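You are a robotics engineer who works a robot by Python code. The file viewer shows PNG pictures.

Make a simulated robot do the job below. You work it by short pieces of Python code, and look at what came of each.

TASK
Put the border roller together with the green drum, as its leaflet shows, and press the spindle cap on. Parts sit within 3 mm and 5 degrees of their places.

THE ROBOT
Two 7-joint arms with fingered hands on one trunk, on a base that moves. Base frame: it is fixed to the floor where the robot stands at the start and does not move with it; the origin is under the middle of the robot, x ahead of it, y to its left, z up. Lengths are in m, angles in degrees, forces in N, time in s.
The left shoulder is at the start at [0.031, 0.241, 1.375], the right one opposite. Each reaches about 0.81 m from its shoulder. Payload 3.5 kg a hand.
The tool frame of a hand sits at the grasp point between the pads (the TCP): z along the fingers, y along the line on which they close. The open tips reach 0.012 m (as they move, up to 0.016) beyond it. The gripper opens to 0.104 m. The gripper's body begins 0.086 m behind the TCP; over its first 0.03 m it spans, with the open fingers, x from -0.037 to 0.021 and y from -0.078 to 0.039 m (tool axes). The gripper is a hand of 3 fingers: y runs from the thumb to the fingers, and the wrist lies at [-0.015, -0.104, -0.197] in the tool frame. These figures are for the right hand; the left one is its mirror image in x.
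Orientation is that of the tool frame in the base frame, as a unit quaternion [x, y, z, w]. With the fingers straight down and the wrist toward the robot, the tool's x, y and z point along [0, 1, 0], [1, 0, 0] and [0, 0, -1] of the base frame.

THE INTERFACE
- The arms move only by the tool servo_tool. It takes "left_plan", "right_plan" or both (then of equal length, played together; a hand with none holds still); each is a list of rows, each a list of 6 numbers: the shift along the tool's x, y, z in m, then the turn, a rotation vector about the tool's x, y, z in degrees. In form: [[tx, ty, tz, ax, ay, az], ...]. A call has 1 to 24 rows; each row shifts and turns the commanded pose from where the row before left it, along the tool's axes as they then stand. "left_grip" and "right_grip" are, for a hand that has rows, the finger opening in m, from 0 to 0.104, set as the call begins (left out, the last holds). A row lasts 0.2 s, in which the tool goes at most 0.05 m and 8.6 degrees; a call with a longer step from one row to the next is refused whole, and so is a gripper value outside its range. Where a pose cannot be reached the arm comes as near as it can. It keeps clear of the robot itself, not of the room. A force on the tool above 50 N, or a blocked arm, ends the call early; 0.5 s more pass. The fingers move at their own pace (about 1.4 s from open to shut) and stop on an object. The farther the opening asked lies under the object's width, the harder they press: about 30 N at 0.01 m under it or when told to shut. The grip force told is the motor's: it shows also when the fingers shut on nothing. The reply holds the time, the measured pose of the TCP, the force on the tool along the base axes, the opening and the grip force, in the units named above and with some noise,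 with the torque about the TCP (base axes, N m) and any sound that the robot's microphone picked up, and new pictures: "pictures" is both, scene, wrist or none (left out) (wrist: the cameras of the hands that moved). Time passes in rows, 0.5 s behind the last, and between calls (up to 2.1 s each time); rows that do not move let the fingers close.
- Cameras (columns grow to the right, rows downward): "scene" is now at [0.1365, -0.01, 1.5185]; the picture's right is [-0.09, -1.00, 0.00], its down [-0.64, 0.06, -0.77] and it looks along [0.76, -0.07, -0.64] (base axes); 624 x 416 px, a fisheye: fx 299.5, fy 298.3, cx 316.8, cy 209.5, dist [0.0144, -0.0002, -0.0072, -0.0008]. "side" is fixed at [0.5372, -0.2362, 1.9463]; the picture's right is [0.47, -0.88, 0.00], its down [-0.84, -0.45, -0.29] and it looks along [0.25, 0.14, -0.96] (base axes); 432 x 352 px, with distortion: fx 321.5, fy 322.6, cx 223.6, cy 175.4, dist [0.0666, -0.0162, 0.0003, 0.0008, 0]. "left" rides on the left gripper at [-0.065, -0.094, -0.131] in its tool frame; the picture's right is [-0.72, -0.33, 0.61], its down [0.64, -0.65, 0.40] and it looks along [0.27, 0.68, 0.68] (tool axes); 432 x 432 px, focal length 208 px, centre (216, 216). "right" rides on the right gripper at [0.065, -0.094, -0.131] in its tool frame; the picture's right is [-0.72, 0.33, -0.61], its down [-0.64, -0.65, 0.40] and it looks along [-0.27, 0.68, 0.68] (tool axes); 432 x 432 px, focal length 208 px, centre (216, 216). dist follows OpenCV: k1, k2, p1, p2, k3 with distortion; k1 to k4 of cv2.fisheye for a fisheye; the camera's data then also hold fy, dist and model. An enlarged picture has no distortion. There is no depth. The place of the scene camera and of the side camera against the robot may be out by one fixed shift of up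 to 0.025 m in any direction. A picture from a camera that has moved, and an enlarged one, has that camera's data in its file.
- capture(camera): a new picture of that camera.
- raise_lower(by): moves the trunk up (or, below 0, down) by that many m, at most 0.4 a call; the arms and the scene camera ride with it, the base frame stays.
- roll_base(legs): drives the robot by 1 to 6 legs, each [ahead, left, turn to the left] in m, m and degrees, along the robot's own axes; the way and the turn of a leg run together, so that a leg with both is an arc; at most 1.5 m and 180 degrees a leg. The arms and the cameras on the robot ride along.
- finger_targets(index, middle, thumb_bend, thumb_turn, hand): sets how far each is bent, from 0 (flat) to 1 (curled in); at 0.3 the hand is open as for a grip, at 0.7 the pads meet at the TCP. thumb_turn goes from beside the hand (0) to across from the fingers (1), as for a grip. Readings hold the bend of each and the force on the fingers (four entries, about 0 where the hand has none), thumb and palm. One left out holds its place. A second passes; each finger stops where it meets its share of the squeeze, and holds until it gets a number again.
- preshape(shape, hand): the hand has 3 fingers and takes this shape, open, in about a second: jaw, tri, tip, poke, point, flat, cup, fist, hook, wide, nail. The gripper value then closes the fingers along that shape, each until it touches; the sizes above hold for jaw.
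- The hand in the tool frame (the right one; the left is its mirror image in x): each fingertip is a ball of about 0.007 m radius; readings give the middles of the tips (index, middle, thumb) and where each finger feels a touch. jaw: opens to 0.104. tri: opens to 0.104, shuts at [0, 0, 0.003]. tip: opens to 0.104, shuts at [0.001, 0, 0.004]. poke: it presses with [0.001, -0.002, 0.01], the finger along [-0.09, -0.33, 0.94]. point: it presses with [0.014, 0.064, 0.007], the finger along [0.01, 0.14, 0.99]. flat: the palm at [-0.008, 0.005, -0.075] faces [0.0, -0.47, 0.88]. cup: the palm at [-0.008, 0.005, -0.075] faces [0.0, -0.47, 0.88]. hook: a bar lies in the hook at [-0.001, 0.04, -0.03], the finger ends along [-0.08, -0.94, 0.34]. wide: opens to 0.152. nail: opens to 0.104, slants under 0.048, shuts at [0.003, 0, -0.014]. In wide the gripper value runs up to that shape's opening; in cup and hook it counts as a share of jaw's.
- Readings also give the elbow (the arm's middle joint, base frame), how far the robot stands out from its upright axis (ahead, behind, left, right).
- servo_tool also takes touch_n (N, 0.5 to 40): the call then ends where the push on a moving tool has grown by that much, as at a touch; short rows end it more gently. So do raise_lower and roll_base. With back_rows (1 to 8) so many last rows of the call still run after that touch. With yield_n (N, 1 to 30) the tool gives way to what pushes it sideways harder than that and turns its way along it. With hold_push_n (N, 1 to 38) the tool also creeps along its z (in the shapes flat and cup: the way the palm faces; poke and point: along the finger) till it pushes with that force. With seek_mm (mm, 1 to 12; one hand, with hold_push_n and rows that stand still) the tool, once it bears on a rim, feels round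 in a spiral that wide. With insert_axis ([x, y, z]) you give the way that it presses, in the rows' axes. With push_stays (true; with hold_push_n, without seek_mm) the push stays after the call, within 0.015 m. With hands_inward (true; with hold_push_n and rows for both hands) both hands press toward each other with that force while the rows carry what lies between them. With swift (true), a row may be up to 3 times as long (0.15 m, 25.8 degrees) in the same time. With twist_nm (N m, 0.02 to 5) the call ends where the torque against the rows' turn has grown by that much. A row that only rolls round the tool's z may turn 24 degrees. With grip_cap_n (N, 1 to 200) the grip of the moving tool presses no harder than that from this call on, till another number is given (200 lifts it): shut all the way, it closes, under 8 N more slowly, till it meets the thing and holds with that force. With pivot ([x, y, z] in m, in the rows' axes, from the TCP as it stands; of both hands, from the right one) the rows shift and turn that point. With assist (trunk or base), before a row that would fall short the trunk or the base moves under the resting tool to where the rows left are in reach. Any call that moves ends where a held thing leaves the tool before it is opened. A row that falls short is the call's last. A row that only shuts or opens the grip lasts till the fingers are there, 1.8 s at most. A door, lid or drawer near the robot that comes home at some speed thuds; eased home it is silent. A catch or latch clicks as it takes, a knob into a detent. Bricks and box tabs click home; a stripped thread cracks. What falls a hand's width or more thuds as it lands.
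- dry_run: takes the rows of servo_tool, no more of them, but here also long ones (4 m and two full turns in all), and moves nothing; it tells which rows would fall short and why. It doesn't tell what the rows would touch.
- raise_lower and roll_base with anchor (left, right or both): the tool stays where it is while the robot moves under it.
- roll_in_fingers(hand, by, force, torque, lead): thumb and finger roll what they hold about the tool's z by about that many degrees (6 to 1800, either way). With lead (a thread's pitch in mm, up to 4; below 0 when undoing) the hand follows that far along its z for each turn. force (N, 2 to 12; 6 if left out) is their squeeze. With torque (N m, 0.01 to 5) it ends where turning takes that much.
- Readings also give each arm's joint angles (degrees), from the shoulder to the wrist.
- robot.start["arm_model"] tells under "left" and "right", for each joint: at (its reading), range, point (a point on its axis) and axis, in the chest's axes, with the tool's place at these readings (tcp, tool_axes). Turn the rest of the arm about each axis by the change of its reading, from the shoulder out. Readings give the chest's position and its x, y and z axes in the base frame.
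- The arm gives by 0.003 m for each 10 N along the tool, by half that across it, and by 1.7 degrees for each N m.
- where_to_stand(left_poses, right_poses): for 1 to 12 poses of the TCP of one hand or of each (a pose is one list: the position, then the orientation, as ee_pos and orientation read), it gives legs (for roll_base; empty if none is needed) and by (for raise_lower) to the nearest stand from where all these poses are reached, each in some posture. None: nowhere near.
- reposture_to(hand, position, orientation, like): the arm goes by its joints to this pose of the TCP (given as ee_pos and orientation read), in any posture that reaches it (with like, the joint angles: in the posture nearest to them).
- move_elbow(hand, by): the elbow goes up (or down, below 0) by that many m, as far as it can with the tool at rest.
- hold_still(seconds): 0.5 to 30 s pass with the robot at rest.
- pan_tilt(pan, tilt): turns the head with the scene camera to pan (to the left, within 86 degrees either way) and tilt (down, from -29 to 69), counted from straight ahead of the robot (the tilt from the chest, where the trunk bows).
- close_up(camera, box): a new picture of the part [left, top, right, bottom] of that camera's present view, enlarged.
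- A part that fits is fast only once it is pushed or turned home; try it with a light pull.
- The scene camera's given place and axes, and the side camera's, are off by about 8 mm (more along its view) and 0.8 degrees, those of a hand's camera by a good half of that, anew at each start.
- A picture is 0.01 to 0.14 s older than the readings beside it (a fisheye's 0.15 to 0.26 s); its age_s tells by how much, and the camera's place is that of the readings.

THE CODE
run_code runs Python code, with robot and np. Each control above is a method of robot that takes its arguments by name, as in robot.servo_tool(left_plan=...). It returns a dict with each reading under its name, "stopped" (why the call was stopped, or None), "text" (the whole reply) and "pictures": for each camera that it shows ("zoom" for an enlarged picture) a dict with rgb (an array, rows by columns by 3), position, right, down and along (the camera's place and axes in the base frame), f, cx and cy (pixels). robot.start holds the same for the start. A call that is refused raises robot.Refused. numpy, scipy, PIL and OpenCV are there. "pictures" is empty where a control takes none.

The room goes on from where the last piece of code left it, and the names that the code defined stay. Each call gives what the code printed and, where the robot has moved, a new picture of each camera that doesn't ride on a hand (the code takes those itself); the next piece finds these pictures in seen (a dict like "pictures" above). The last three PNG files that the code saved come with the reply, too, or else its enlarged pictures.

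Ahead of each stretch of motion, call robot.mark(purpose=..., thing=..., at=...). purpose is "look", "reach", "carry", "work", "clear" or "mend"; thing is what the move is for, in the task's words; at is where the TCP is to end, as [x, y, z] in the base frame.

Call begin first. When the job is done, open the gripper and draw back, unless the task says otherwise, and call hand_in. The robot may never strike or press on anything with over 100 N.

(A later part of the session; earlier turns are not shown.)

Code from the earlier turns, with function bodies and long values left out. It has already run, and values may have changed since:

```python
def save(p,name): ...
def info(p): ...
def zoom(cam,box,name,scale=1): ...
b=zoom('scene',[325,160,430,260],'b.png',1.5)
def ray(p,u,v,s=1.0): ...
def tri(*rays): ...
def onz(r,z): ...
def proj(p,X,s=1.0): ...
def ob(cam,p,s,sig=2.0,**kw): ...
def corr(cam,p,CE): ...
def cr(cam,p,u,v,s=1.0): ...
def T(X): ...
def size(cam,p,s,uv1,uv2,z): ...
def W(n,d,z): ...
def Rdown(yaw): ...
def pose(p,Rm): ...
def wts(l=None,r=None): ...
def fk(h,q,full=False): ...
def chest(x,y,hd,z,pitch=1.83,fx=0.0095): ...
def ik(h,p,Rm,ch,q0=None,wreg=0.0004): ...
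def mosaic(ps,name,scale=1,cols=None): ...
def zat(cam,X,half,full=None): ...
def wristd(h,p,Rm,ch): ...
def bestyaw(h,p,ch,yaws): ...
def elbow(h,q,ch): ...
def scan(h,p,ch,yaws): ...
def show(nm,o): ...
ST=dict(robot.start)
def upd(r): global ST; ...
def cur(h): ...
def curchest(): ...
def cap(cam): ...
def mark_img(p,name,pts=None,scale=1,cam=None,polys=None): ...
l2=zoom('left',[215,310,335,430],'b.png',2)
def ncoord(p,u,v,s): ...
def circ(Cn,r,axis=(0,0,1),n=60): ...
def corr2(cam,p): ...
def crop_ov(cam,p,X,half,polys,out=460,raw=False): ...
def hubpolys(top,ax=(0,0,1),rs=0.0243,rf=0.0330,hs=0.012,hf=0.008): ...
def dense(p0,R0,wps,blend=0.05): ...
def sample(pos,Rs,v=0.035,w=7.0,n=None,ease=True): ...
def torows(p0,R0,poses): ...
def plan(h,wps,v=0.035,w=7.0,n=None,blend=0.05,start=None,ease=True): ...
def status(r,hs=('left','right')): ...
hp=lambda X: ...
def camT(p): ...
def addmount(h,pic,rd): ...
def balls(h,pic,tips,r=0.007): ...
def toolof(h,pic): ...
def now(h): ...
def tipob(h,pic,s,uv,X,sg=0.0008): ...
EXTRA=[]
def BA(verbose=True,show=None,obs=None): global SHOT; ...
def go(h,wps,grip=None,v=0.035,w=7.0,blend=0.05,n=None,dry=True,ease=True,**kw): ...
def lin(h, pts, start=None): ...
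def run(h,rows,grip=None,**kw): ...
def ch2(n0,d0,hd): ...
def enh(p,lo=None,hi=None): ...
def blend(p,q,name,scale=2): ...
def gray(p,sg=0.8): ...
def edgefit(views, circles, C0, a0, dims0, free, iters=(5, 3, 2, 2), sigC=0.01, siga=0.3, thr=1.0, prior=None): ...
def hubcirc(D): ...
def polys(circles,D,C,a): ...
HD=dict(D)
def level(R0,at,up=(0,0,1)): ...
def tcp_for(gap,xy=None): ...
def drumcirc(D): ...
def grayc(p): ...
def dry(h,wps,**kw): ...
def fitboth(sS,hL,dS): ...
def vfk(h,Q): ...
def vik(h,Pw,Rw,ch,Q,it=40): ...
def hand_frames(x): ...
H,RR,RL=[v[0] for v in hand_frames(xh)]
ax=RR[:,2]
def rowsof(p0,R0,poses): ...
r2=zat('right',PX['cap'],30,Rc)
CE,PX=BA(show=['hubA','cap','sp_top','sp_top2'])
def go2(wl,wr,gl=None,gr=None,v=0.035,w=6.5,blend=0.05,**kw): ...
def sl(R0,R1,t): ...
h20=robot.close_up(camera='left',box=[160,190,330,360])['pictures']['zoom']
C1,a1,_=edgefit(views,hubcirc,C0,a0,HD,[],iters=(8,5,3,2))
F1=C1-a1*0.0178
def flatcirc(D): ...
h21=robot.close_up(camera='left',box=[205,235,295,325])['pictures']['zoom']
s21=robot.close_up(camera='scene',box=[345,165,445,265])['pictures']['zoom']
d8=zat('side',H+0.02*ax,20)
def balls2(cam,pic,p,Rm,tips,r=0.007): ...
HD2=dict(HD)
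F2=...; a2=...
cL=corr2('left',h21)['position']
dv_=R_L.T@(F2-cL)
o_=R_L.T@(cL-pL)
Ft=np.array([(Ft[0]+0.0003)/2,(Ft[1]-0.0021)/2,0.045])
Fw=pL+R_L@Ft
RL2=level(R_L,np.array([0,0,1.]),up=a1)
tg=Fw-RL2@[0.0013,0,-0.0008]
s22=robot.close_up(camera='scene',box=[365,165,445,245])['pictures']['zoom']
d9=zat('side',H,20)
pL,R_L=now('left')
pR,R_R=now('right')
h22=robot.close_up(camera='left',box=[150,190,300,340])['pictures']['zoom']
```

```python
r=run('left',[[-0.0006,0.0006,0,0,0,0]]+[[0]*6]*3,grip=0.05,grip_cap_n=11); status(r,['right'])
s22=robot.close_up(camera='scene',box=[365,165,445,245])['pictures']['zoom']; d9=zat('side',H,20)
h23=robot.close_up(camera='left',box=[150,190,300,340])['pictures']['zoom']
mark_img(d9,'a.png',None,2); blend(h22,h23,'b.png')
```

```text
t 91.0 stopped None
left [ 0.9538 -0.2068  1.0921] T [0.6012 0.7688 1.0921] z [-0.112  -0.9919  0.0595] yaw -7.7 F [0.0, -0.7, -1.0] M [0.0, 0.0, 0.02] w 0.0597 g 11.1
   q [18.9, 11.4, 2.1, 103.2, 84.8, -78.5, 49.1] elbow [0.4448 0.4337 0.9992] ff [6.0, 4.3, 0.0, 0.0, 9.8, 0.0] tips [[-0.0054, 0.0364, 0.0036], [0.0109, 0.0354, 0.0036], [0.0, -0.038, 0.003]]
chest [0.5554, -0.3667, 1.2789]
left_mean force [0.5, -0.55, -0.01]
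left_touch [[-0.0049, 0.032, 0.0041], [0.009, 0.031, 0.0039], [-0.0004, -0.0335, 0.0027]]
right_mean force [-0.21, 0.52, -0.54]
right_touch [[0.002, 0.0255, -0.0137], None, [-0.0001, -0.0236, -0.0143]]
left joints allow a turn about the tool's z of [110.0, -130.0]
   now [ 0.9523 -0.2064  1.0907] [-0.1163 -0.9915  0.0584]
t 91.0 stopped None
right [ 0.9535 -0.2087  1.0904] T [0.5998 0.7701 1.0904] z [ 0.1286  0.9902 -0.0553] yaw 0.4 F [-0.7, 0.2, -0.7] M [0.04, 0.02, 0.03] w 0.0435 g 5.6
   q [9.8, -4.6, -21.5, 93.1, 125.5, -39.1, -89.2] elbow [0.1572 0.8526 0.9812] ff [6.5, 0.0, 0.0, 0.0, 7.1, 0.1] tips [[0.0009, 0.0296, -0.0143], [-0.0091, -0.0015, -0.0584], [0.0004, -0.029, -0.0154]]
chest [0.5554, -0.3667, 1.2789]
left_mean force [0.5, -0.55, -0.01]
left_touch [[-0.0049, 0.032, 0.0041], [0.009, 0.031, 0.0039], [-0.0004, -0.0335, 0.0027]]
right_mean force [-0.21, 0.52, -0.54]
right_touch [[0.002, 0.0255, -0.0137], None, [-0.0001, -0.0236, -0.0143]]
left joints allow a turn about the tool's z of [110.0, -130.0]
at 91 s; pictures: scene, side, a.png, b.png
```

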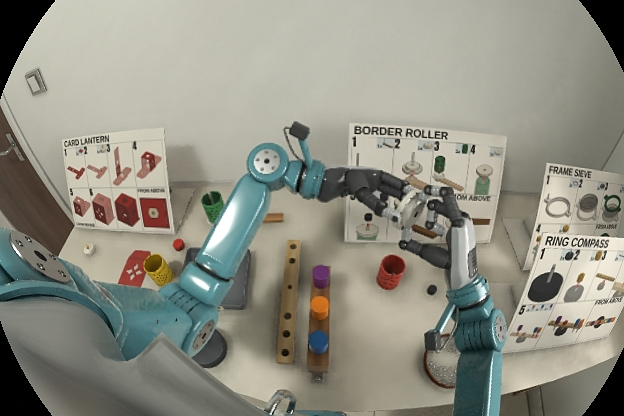

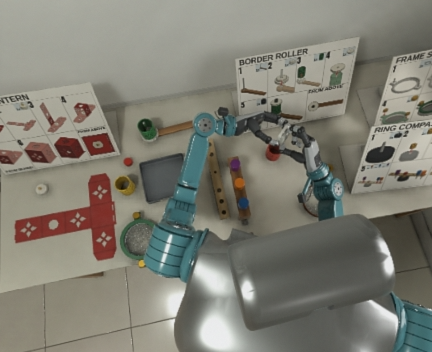

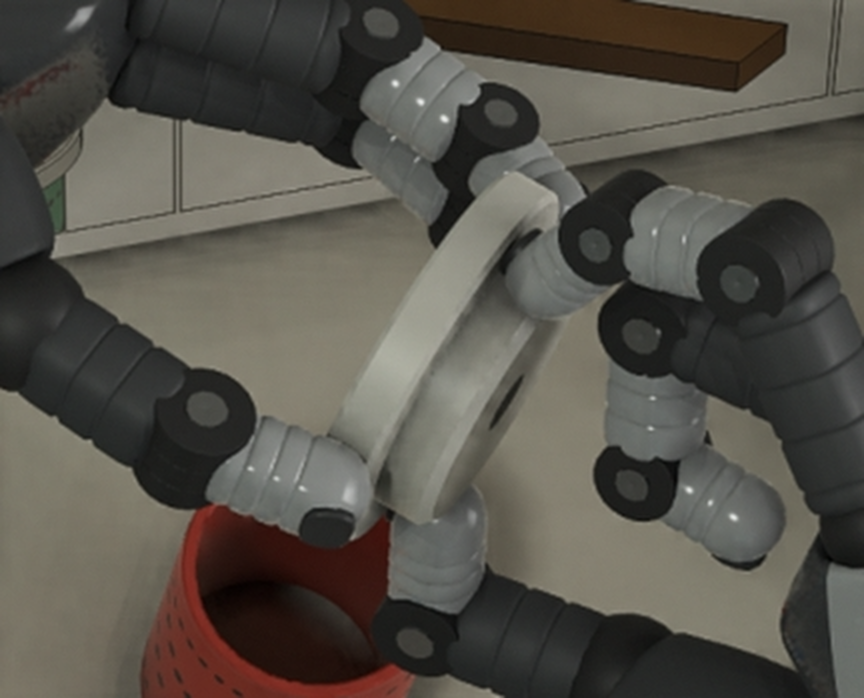

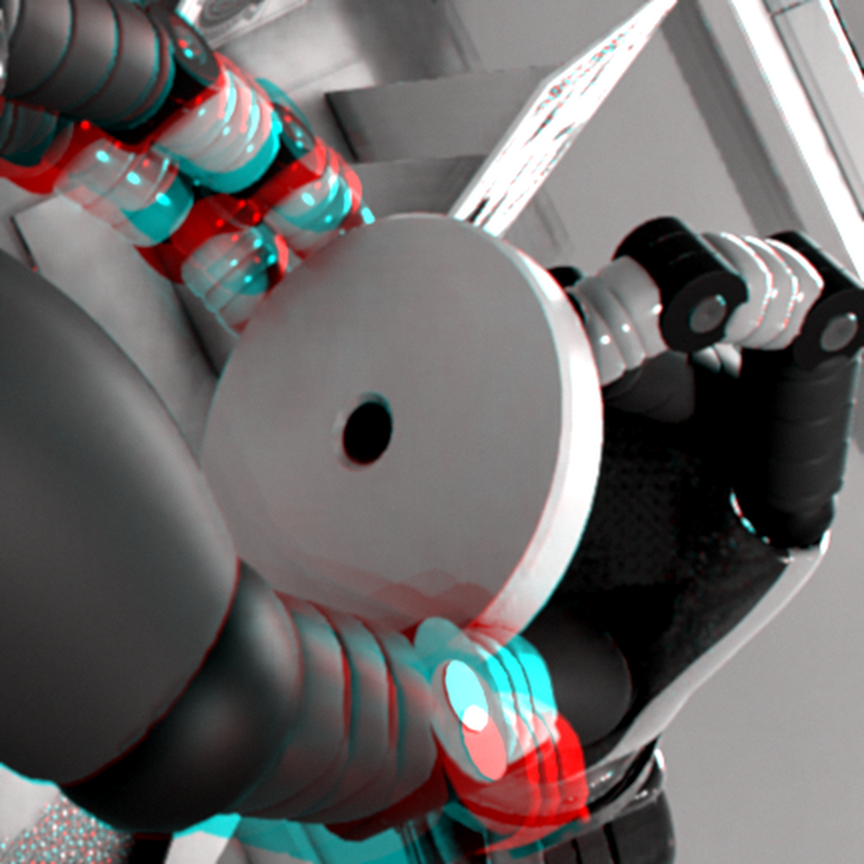

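```python
pR,R_R=now('right'); zR=R_R[:,2]
Rrest=sl(R_R,Rdown(60),0.35); prest=W(0.38,0.97,1.10)
first=[(pR-zR*s,R_R) for s in [0.001,0.003,0.009,0.022,0.045]]
_,rest=plan('right',[(pR-zR*0.09,R_R),(prest,Rrest)],start=first[-1],v=0.04,ease=False)
pe,Re=rest[-1]; pp,Rp_=rest[-2]
rest=rest[:-1]+[(pp+(pe-pp)*0.65,sl(Rp_,Re,0.65)),(pe,Re)]
rows=torows(pR,R_R,first+rest); t=robot.dry_run(right_plan=rows)['text']; print(t); assert t.startswith('every')
robot.mark(purpose='clear',thing='upper end disc, now in the left hand',at=[float(x) for x in prest])
r=run('right',rows,grip=0.052); status(r,['left'])
h24=robot.close_up(camera='left',box=[150,190,300,340])['pictures']['zoom']; blend(h23,h24,'b.png')
s23=robot.close_up(camera='scene',box=[365,165,445,245])['pictures']['zoom']; mark_img(s23,'a.png',None,1.4)
```

```text
every row is in reach
right fingertips at the last pose, as now bent (base frame): [[0.921, -0.5, 1.131], [0.911, -0.554, 1.127], [0.895, -0.527, 1.086]]
t 94.8 stopped None
right [ 0.9106 -0.5021  1.0997] T [0.3792 0.9683 1.0997] z [ 0.1105  0.8257 -0.5531] yaw 46.3 F [-0.3, -0.2, 0.8] M [0.02, -0.01, 0.02] w 0.0528 g 0.1
   q [-21.3, 51.3, 14.1, 128.1, 133.6, -37.9, -59.2] elbow [-0.0715  1.042   1.0996] ff [0.0, 0.0, 0.0, 0.0, 0.0, 0.0] tips [[-0.0002, 0.0328, -0.0102], [-0.0089, -0.0038, -0.0474], [0.0004, -0.034, -0.0119]]
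chest [0.5556, -0.3666, 1.2786]
left_touch [[-0.0046, 0.0317, 0.0036], [0.0101, 0.0319, 0.0039], [0.0014, -0.0332, 0.0026]]
right joints allow a turn about the tool's z of [40.0, -170.0]
   now [ 0.9128 -0.5019  1.0999] [ 0.1099  0.8253 -0.5539]
t 94.8 stopped None
left [ 0.9535 -0.2072  1.0919] T [0.6007 0.7689 1.0919] z [-0.1135 -0.9919  0.057 ] yaw -7.7 F [0.2, 0.8, -0.1] M [0.01, 0.0, -0.02] w 0.0596 g 10.6
   q [19.0, 11.3, 2.0, 103.1, 84.7, -78.5, 49.2] elbow [0.4448 0.4337 0.9992] ff [6.1, 4.3, 0.0, 0.0, 10.0, 0.0] tips [[-0.0054, 0.0364, 0.0036], [0.0122, 0.0359, 0.0039], [0.0, -0.038, 0.003]]
chest [0.5556, -0.3666, 1.2786]
left_touch [[-0.0046, 0.0317, 0.0036], [0.0101, 0.0319, 0.0039], [0.0014, -0.0332, 0.0026]]
right joints allow a turn about the tool's z of [40.0, -170.0]
at 95 s; pictures: scene, side, b.png, a.png
```

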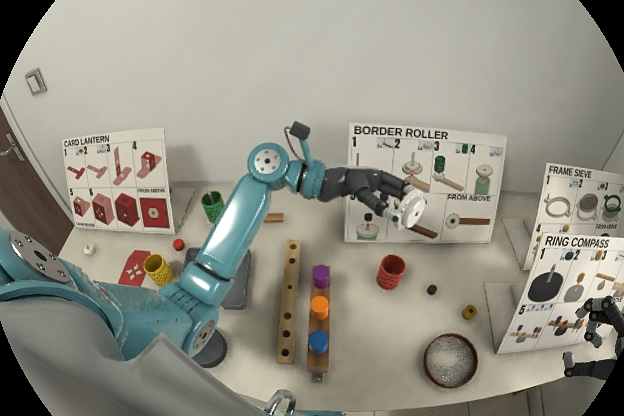

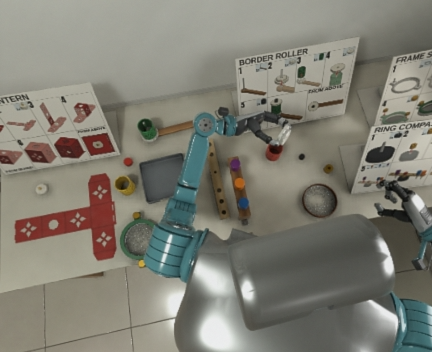

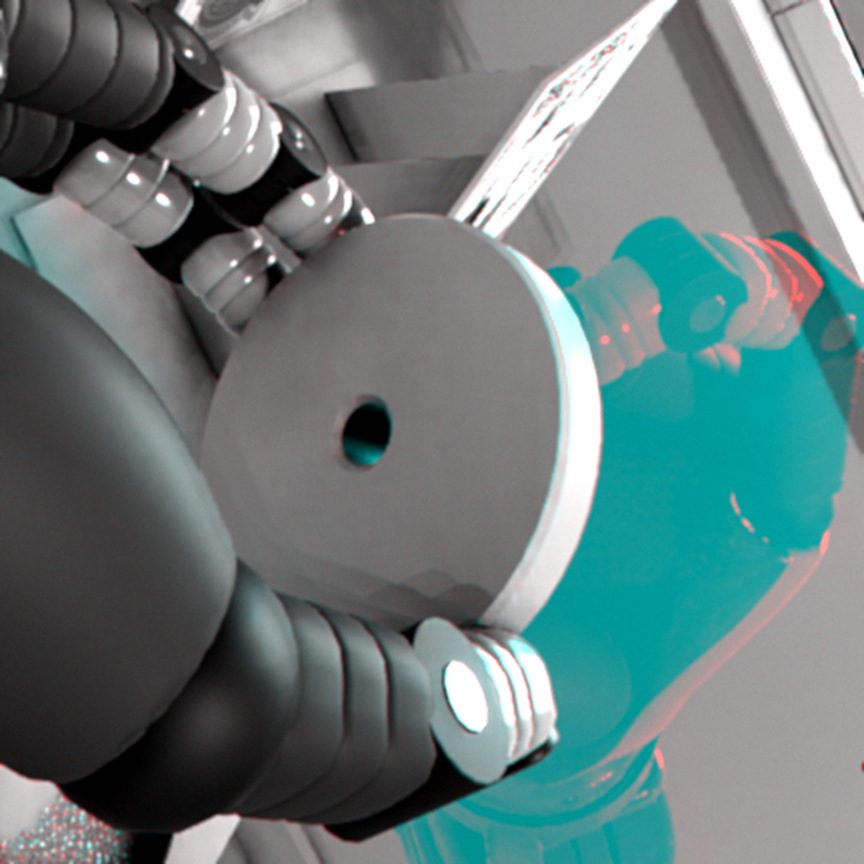

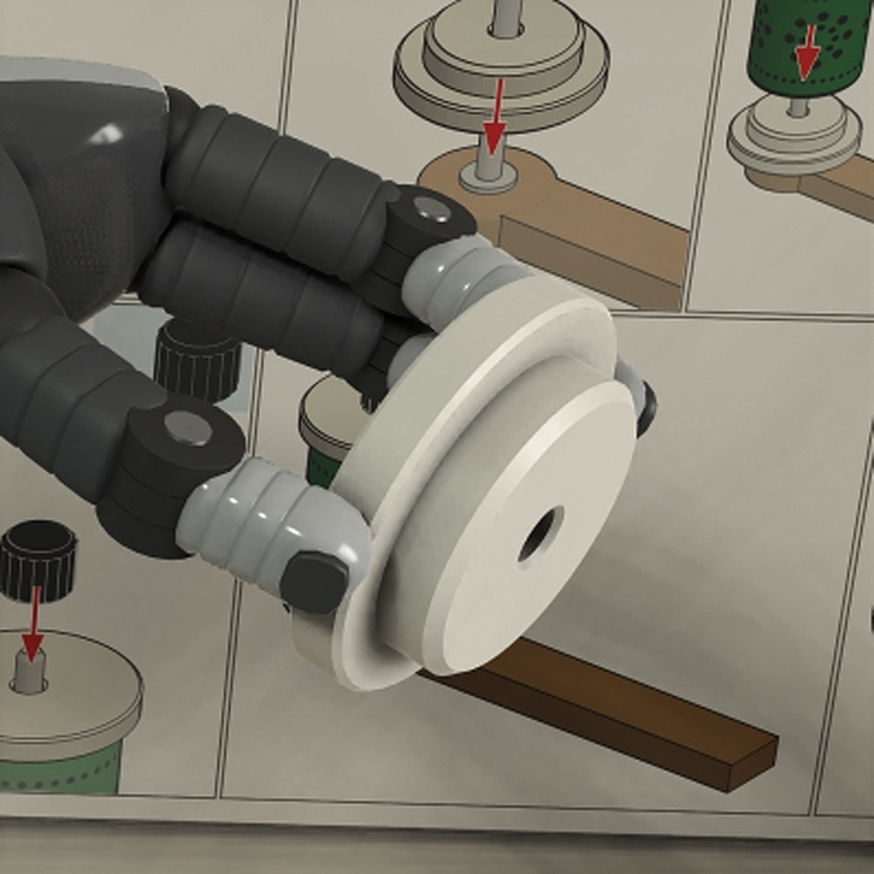

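```python
sp=PX['sp_top2']; Rs=Rdown(15)
Ft=np.array([0.0008,-0.0005,-0.001]); tg=sp+[0,0,0.048]-Rs@(Ft+[0,0,0.0187])
pL,R_L=now('left')
robot.mark(purpose='carry',thing='upper end disc onto the spindle and drum',at=[float(tg[0]),float(tg[1]),0.886])
r=go('left',[(tg*0.85+pL*0.15+[0,0,0.005],sl(R_L,Rs,0.95)),(tg,Rs)],v=0.035,w=6.5)
s24=zat('scene',sp+[0,0,0.02],20); h25=robot.close_up(camera='left',box=[165,205,305,345])['pictures']['zoom']; d10=zat('side',sp+[0,0,0.02],20)
mark_img(s24,'a.png',{'s':sp},1.5,'scene'); mark_img(h25,'b.png',{'s':sp},2,'left'); mark_img(d10,'c.png',{'s':sp},2,'side')
```

```text
t 98.8 stopped None
left [0.8498 0.2529 0.9669] T [0.8151 0.3488 0.9669] z [ 0.0008  0.0044 -1.    ] yaw 15.7 F [0.2, 0.1, 0.0] M [0.0, -0.01, -0.01] w 0.0595 g 10.4
   q [0.1, 54.1, 21.8, 93.8, 56.7, -68.5, -5.0] elbow [0.4577 0.2224 1.1087] ff [6.3, 4.3, 0.1, 0.1, 9.9, 0.0] tips [[-0.0055, 0.0355, 0.0043], [0.0107, 0.0359, 0.0042], [0.0011, -0.0382, 0.0038]]
chest [0.5554, -0.3667, 1.2786]
left_touch [[-0.0054, 0.0324, 0.0042], [0.01, 0.0307, 0.0044], [0.0006, -0.033, 0.0027]]
left joints allow a turn about the tool's z of [80.0, -170.0]
   now [0.8498 0.2539 0.9669] err [-0.0032 -0.0013  0.0026] rot err [0.19 0.09 0.68] rows 18
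at 99 s; pictures: scene, side, a.png, b.png, c.png
```

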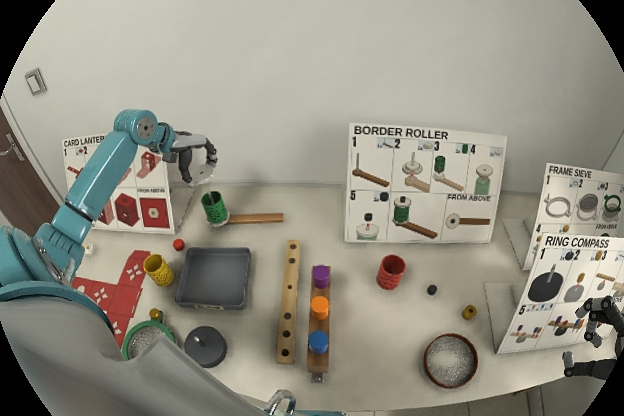

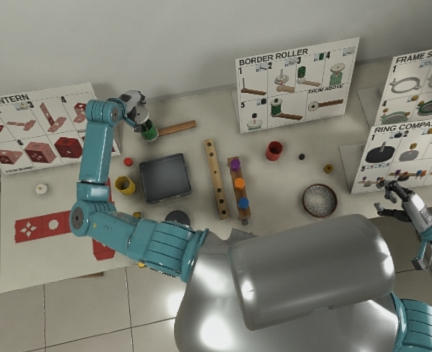

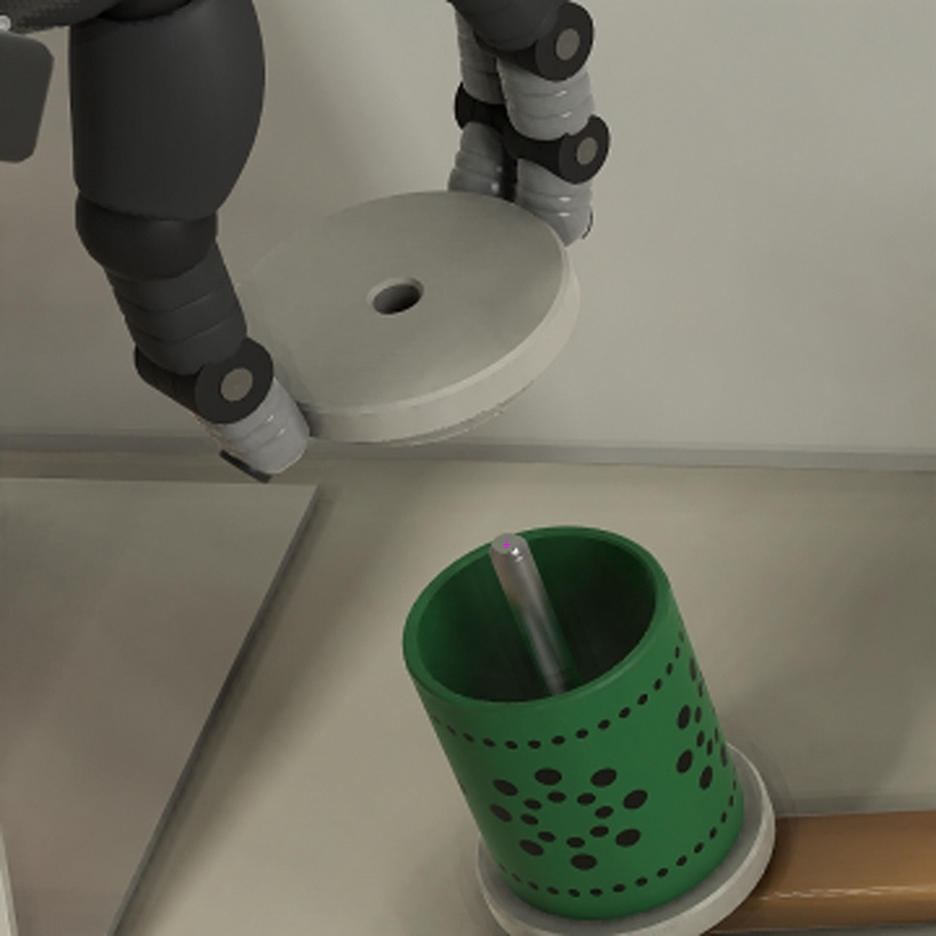

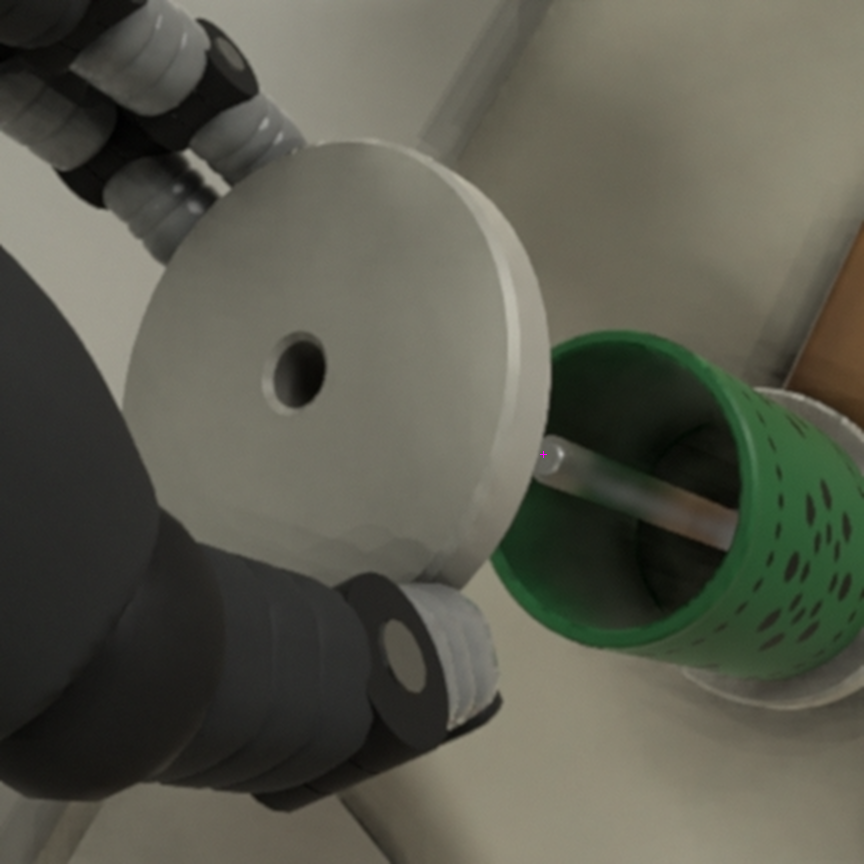

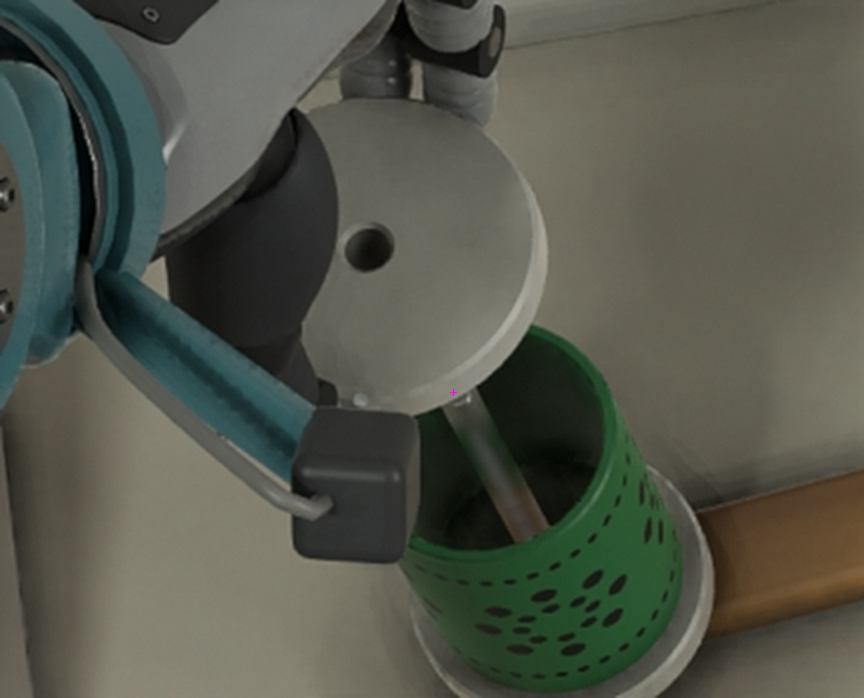

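```python
p,Rm=toolof('left',h25)
ob('scene',s24,1.5,sp_top2=(508,544),hubH3=(395,296)); ob('left',h25,2,sig=3,sp_top2=(546,457),hubH3=(294,373)); ob('side',d10,2,hubH3=(368,247))
EXTRA.append(lambda X,P=p+Rm@Ft:list((X['hubH3']-P)/0.0015))
CE,PX=BA(show=['sp_top2','hubH3']); sp=PX['sp_top2']
views=[(corr2('left',h25),gray(h25),1,None),(corr2('scene',s24),gray(s24),1,None),(corr2('side',d10),gray(d10),1,None)]
F4,a4,D4=edgefit(views,flatcirc,PX['hubH3'],np.array([0,0,1.]),HD2,['hf','rf'],thr=0.7)
print(F4,a4,'tool',Rm.T@(F4-p),Rm.T@a4,'bottom-tip',F4-a4*0.0187-sp)
for vw in views:
    F5,a5,_=edgefit([vw],flatcirc,F4,a4,D4,[],thr=0.7,sigC=0.001); print(F5,a5)
mosaic([crop_ov('left',h25,F4,150,polys(flatcirc,D4,F4,a4),690),crop_ov('scene',s24,F4,140,polys(flatcirc,D4,F4,a4),690)],'m.png')
```

```text
scene [0.0185 0.0662 0.909 ] [-0.0001  0.0001 -0.0015] sd [0.09 0.09 0.07] [0.0016 0.0029 0.0031]
side [-0.0949 -0.1694 -0.1849] [-0.0005 -0.0004 -0.0007] sd [0.13 0.12 0.05] [0.0026 0.0027 0.004 ]
left [0.0267 0.3996 0.3334] [ 0.0037 -0.0059  0.0023] sd [0.08 0.09 0.07] [0.0005 0.0005 0.0009]
right [-0.2808 -0.0627 -0.0644] [ 0.0028 -0.0028 -0.0022] sd [0.11 0.1  0.09] [0.0006 0.0008 0.001 ]
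shift [ 0.0029 -0.0087  0.0075]
hubH3 [0.8494 0.2541 0.9687] [0.0006 0.0008 0.0011] [0.8156 0.3477 0.9687]
sp_top2 [0.8522 0.2555 0.8983] [0.0007 0.001  0.0013] [0.8187 0.3484 0.8983]
rms 0.47929630780354565 cost 52.54612094665201 [('scene', 'fstl', array([-0.6, -2.5])), ('scene', 'hubH2', array([-0. ,  2.3]))]
extra [ 0.3 -0.1  0.  -0.  -0.1  0.   0.1  0.7 -0.3  0.1  0.8 -0.   0.5  0.   0.   0.1 -0.   0.8 -0.3  0.1 -0.4  0.  -1.2  0.2 -0.3  0.5] shot rms 0.33536940535458604
n 666 med 0.25 {'rs': np.float64(0.0243), 'c': np.float64(0.0021), 'cr': np.float64(0.002), 'rh': np.float64(0.0054), 'rf': np.float64(0.033), 'cf': np.float64(0.001), 'hs': np.float64(0.0098), 'hf': np.float64(0.0091)}
[0.8491 0.2538 0.9694] [-0.0051  0.0093  0.9999] tool [ 0.0001 -0.0007 -0.0025] [ 0.014  -0.0029 -0.9999] bottom-tip [-0.003  -0.0019  0.0525]
n 202 med 0.24 {'rs': np.float64(0.0243), 'c': np.float64(0.0021), 'cr': np.float64(0.002), 'rh': np.float64(0.0054), 'rf': np.float64(0.033), 'cf': np.float64(0.001), 'hs': np.float64(0.0098), 'hf': np.float64(0.0091)}
[0.8493 0.254  0.9689] [-0.0073  0.0094  0.9999]
n 250 med 0.24 {'rs': np.float64(0.0243), 'c': np.float64(0.0021), 'cr': np.float64(0.002), 'rh': np.float64(0.0054), 'rf': np.float64(0.033), 'cf': np.float64(0.001), 'hs': np.float64(0.0098), 'hf': np.float64(0.0091)}
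[0.8492 0.2537 0.9695] [-0.0097  0.0096  0.9999]
n 225 med 0.25 {'rs': np.float64(0.0243), 'c': np.float64(0.0021), 'cr': np.float64(0.002), 'rh': np.float64(0.0054), 'rf': np.float64(0.033), 'cf': np.float64(0.001), 'hs': np.float64(0.0098), 'hf': np.float64(0.0091)}
[0.8491 0.2538 0.9696] [-0.0003 -0.0035  1.    ]
at 99 s; pictures: m.png
```

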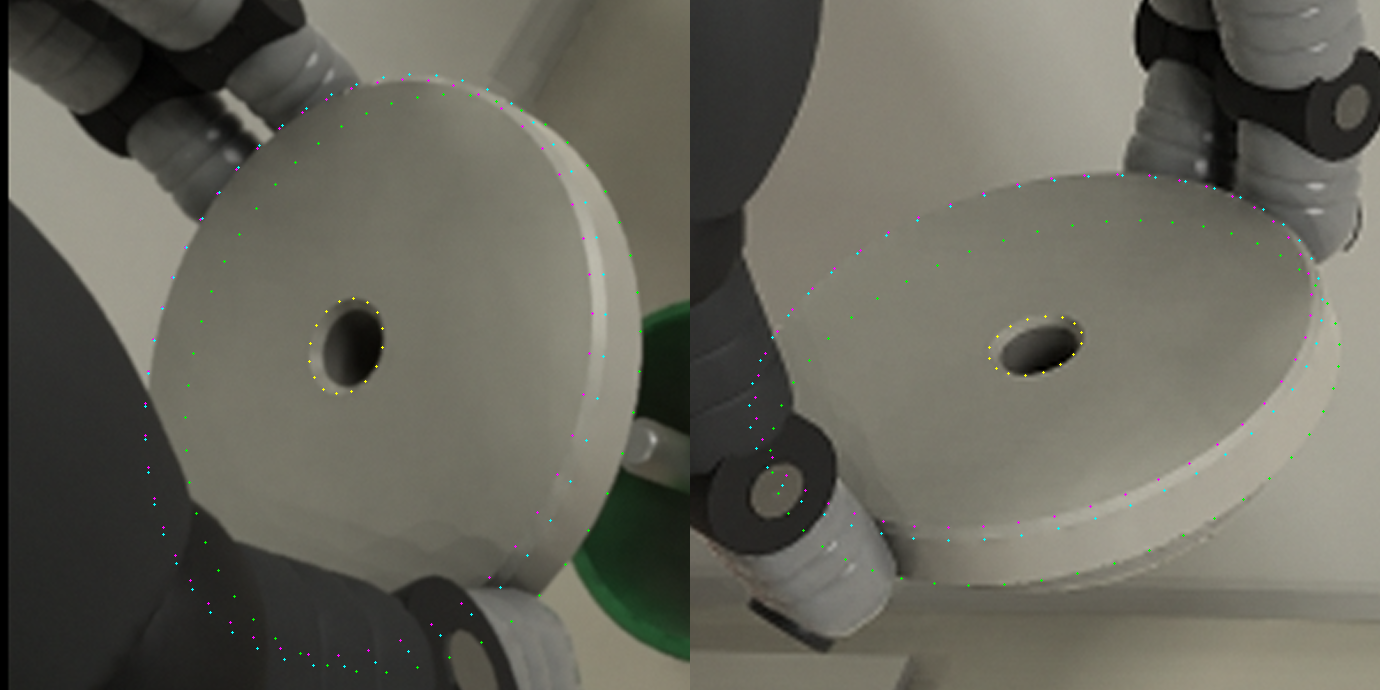

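```python
Ft=Rm.T@(F4-p); at=Rm.T@a4; Rs=level(Rm,at); Bt_=Ft-at*0.019
def tcp_for(gap): return sp+[0,0,gap]-Rs@Bt_
r=go('left',[(tcp_for(0.007),Rs)],v=0.016)
def meas_upper():
    sS=zat('scene',sp,20); dS=zat('side',sp,20); hL=robot.close_up(camera='left',box=[165,205,305,345])['pictures']['zoom']
    p,Rm=toolof('left',hL)
    views=[(corr2('left',hL),gray(hL),0.4,None),(corr2('scene',sS),gray(sS),1,None),(corr2('side',dS),gray(dS),1,None)]
    F,a,_=edgefit(views,flatcirc,p+Rm@Ft,Rm@at,D4,[],thr=0.7,iters=(7,4,2,2))
    print('F',F,a,'bottom-tip',F-a*0.019-sp,'by tool',p+Rm@Bt_-sp)
    return F,a,sS,dS,hL,p+Rm@Bt_-sp
F6,a6,s25,d11,h26,bt=meas_upper()
mosaic([crop_ov('scene',s25,F6,200,polys(flatcirc,D4,F6,a6),690),crop_ov('side',d11,F6,160,polys(flatcirc,D4,F6,a6),690)],'m.png')
```

```text
t 100.3 stopped None
left [0.8529 0.2548 0.9206] T [0.8187 0.3494 0.9206] z [-0.0059  0.012  -0.9999] yaw 15.7 F [-0.5, 0.9, 0.4] M [0.01, -0.01, 0.0] w 0.0595 g 11.1
   q [1.2, 51.0, 17.6, 88.6, 54.3, -62.9, -8.1] elbow [0.4562 0.2349 1.0892] ff [6.3, 4.2, 0.0, 0.0, 9.8, 0.0] tips [[-0.0055, 0.0355, 0.0043], [0.0107, 0.0359, 0.0042], [0.0005, -0.0382, 0.0037]]
chest [0.5555, -0.3666, 1.2786]
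left_touch [[-0.0046, 0.0319, 0.0038], [0.0101, 0.0308, 0.0041], [0.0006, -0.0336, 0.0029]]
left joints allow a turn about the tool's z of [70.0, -160.0]
   now [0.8532 0.2571 0.9211] err [ 0.0003  0.0015 -0.0006] rot err [-0.08 -0.02  0.12] rows 5
n 682 med 0.29 {'rs': np.float64(0.0243), 'c': np.float64(0.0021), 'cr': np.float64(0.002), 'rh': np.float64(0.0054), 'rf': np.float64(0.033), 'cf': np.float64(0.001), 'hs': np.float64(0.0098), 'hf': np.float64(0.0091)}
F [0.8519 0.2563 0.9248] [0.0023 0.0028 1.    ] bottom-tip [-0.0004  0.0008  0.0075] by tool [0.0003 0.0015 0.0064]
at 100 s; pictures: scene, side, m.png
```

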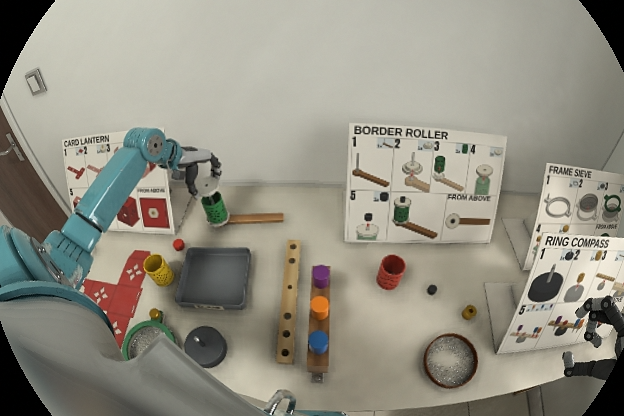

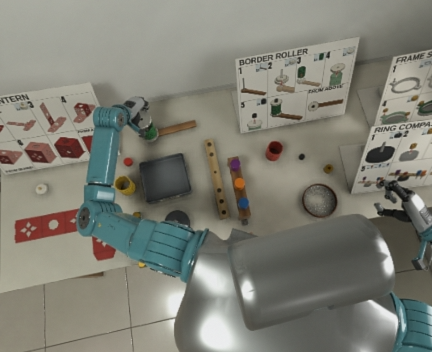

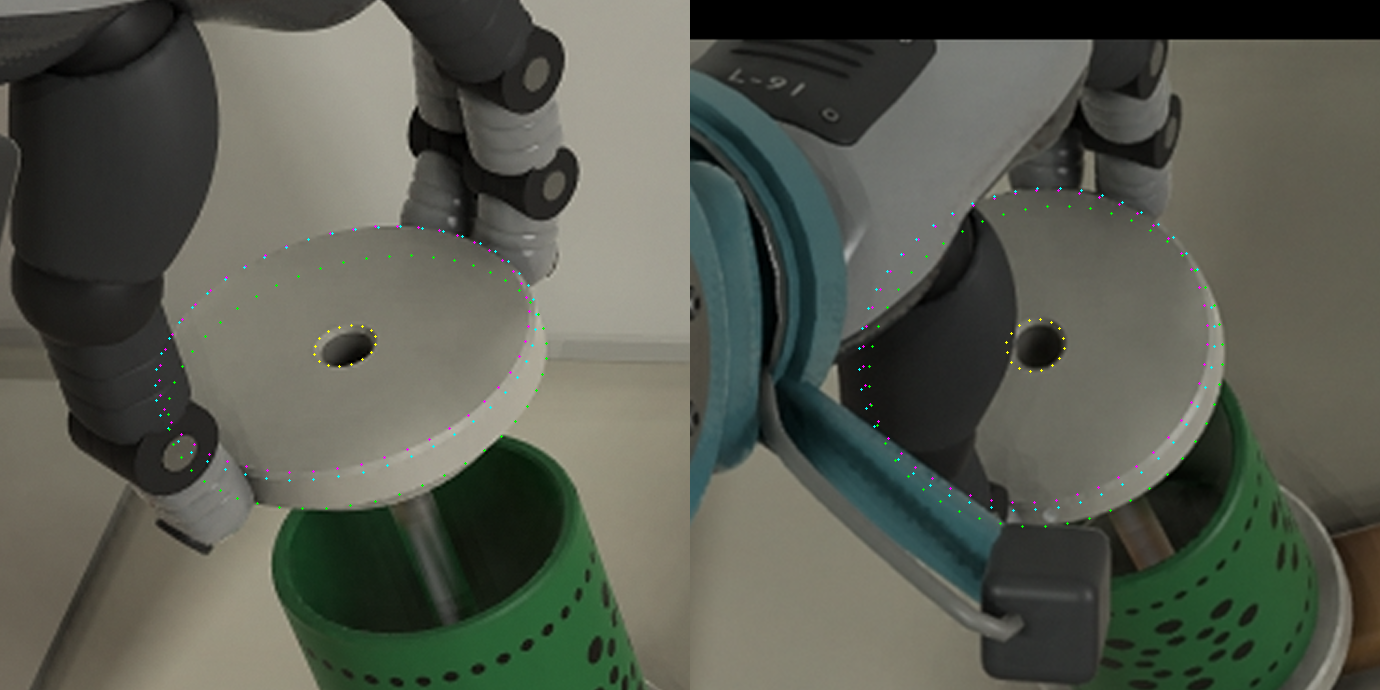

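```python
p0,R0=now('left'); c_=np.array([0.0002,-0.0008,0])
rows=lin('left',[(p0+c_+[0,0,-0.004],None,2),(p0+c_+[0,0,-0.012],None,5),(p0+c_+[0,0,-0.026],None,4),(p0+c_+[0,0,-0.034],None,4),(p0+c_+[0,0,-0.042],None,7)])
r=run('left',rows,touch_n=3)
F7,a7,s26,d12,h27,bt=meas_upper()
mosaic([crop_ov('scene',s26,F7-[0,0,0.03],240,[],690),crop_ov('left',h27,F7,200,[],690)],'m.png')
```

```text
t 105.4 stopped stopped in row 22 (left hand): the force on the tool changed by as much as was asked; the commanded pose now lies on the row's line, as far along as the tool got
left [0.853  0.2546 0.883 ] T [0.8187 0.3496 0.883 ] z [-0.0043  0.0108 -0.9999] yaw 15.7 F [0.5, -0.1, 0.2] M [0.0, -0.03, 0.01] w 0.0596 g 11.0
   q [1.7, 48.0, 15.0, 84.3, 53.0, -58.0, -11.0] elbow [0.4545 0.2441 1.079 ] ff [6.0, 4.3, 0.0, 0.0, 10.2, 0.0] tips [[-0.0055, 0.0355, 0.0043], [0.0107, 0.0359, 0.0042], [0.0014, -0.0389, 0.003]]
chest [0.5554, -0.3668, 1.2786]
left_touch [[-0.0049, 0.0324, 0.0043], [0.0099, 0.0316, 0.0044], [0.0007, -0.0321, 0.0034]]
left joints allow a turn about the tool's z of [70.0, -150.0]
stopped in row 22 (left hand) the force on the tool changed by as much as was asked; the commanded pose now lies on the row's line, as far along as the tool got
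   now [0.8537 0.2534 0.8824] [-0.006   0.0097 -0.9999]
n 618 med 0.26 {'rs': np.float64(0.0243), 'c': np.float64(0.0021), 'cr': np.float64(0.002), 'rh': np.float64(0.0054), 'rf': np.float64(0.033), 'cf': np.float64(0.001), 'hs': np.float64(0.0098), 'hf': np.float64(0.0091)}
F [0.8523 0.2543 0.8871] [0.0031 0.0004 1.    ] bottom-tip [-0.     -0.0012 -0.0302] by tool [ 0.0008 -0.0023 -0.0323]
at 105 s; pictures: scene, side, m.png
```

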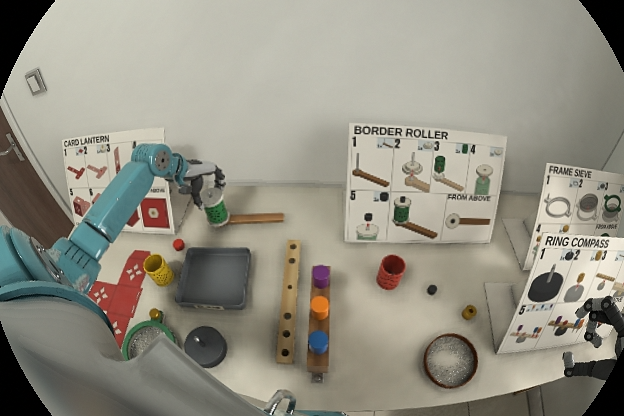

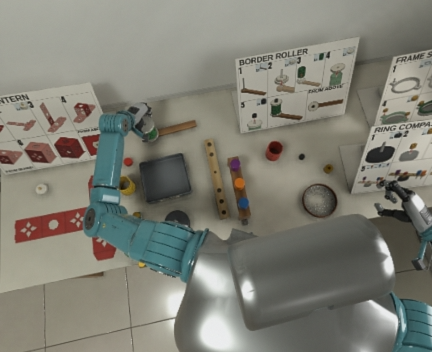

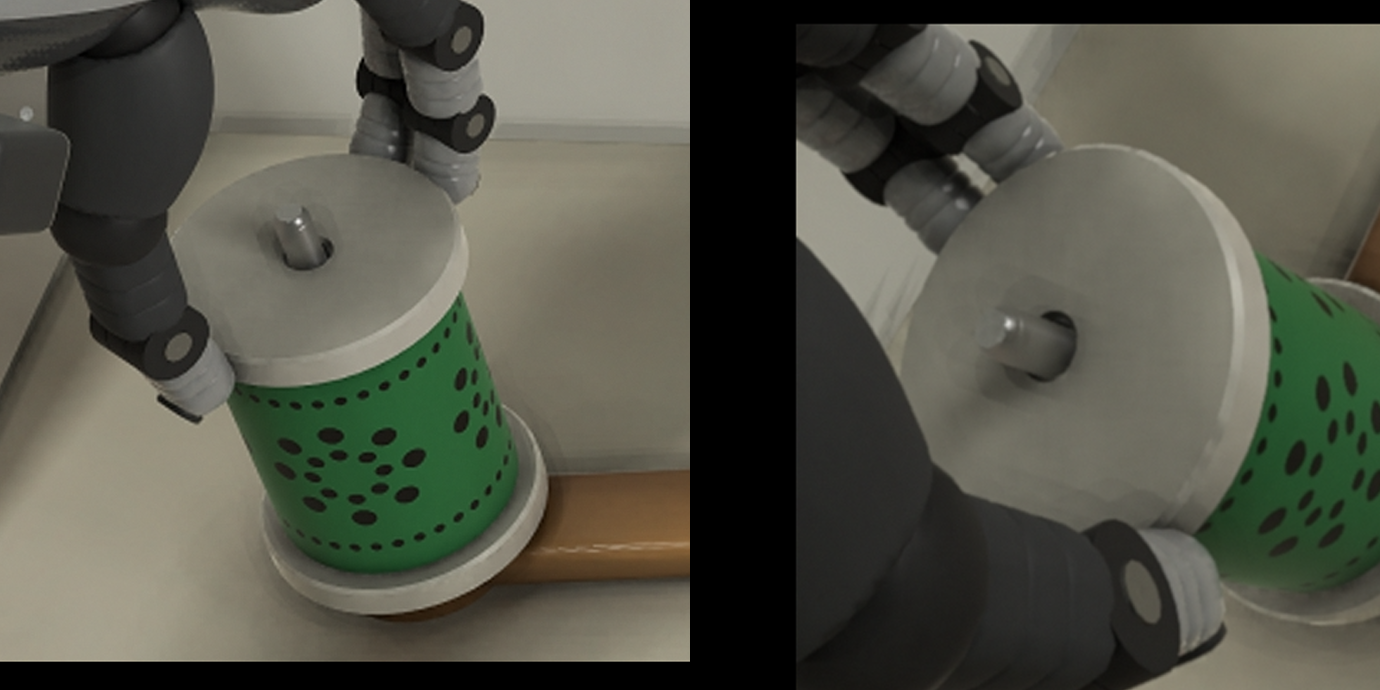

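```python
p0,R0=now('left')
robot.mark(purpose='clear',thing='upper end disc',at=[float(p0[0]),float(p0[1]),0.93])
rows=lin('left',[(p0,None,1),(p0+[0,0,0.004],None,1),(p0+[0,0,0.022],None,1),(p0+[0,0,0.045],None,1)])
r=run('left',rows,grip=0.08)
s27=zat('scene',sp-[0,0,0.02],20); h28=robot.close_up(camera='left',box=[185,225,305,345])['pictures']['zoom']; d13=zat('side',sp,20)
CD=dict(rt=0.0088,r=0.0105,c=0.0017,h=0.017)
def capcirc(D): return [(D['rt'],0,'all'),(D['r'],D['c'],'wide'),(D['r'],D['h'],'front')]
sC=zat('scene',PX['cap'],20); dC=zat('side',PX['cap'],20)
views=[(corr2('right',r2),gray(r2),0.5,None),(corr2('scene',sC),gray(sC),1,None),(corr2('scene',b),gray(b),1,None),(corr2('left',l2),gray(l2),1,None)]
KC,aK,CD=edgefit(views,capcirc,PX['cap'],np.array([0,0,1.]),CD,list(CD),siga=0.001,iters=(6,4,3,2)); print(KC,PX['cap'])
mosaic([crop_ov('right',r2,KC-[0,0,.008],130,polys(capcirc,CD,KC,aK),460),crop_ov('scene',sC,KC-[0,0,.008],60,polys(capcirc,CD,KC,aK),460),crop_ov('scene',s27,sp-[0,0,.04],230,[],460)],'m.png')
Rc_=Rdown(-20); KC=PX['cap']; tgt=KC-Rc_@[0.002,0.0015,0]
robot.mark(purpose='reach',thing='spindle cap',at=[float(tgt[0]),float(tgt[1]),0.794])
r=go('left',[(W(0.74,0.55,0.945),Rdown(2)),(np.array([tgt[0],tgt[1],0.925])+[-0.015,0.02,0],Rc_),([tgt[0],tgt[1],0.825],Rc_)],grip=0.042,v=0.042,blend=0.06)
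h29=robot.close_up(camera='left',box=[170,205,290,325])['pictures']['zoom']; mark_img(h29,'a.png',{'c':KC},2,'left',polys=polys(capcirc,CD,KC,aK))
```

```text
t 107.5 stopped None
left [0.8519 0.2532 0.929 ] T [0.8169 0.3499 0.929 ] z [-0.0043  0.0108 -0.9999] yaw 15.7 F [0.2, 0.0, -0.7] M [0.0, -0.01, 0.03] w 0.0804 g 0.0
   q [0.6, 51.5, 18.2, 90.0, 54.5, -63.6, -7.1] elbow [0.4582 0.2341 1.0958] ff [0.0, 0.0, 0.0, 0.0, 0.0, 0.0] tips [[-0.0061, 0.0457, 0.004], [0.0121, 0.0462, 0.0035], [-0.0001, -0.0478, 0.0033]]
chest [0.5554, -0.3667, 1.2786]
left joints allow a turn about the tool's z of [80.0, -160.0]
   now [0.8523 0.2546 0.9279] [-0.0056  0.0093 -0.9999]
n 250 med 0.55 {'rt': np.float64(0.009), 'r': np.float64(0.0109), 'c': np.float64(0.0022), 'h': np.float64(0.0153)}
[ 1.0529 -0.3025  0.7973] [ 1.0531 -0.3026  0.797 ]
t 111.5 stopped None
left [ 1.051  -0.304   0.8233] T [0.6138 0.9057 0.8233] z [ 0.0005  0.0028 -1.    ] yaw -20.4 F [0.2, 0.2, -0.3] M [0.0, -0.01, 0.02] w 0.0412 g 0.1
   q [38.9, 0.4, -48.6, 67.8, 15.9, -55.9, 15.6] elbow [0.476  0.5454 1.0374] ff [0.1, 0.0, 0.0, 0.0, 0.1, 0.1] tips [[-0.0056, 0.0281, 0.0044], [0.0105, 0.0274, 0.0042], [-0.0002, -0.0287, 0.0031]]
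chest [0.5553, -0.367, 1.2783]
left joints allow a turn about the tool's z of [60.0, -40.0]
   now [ 1.0496 -0.303   0.8225] err [-0.0014  0.001  -0.0025] rot err [ 0.25 -0.   -0.32] rows 18
at 112 s; pictures: scene, side, m.png, a.png
```

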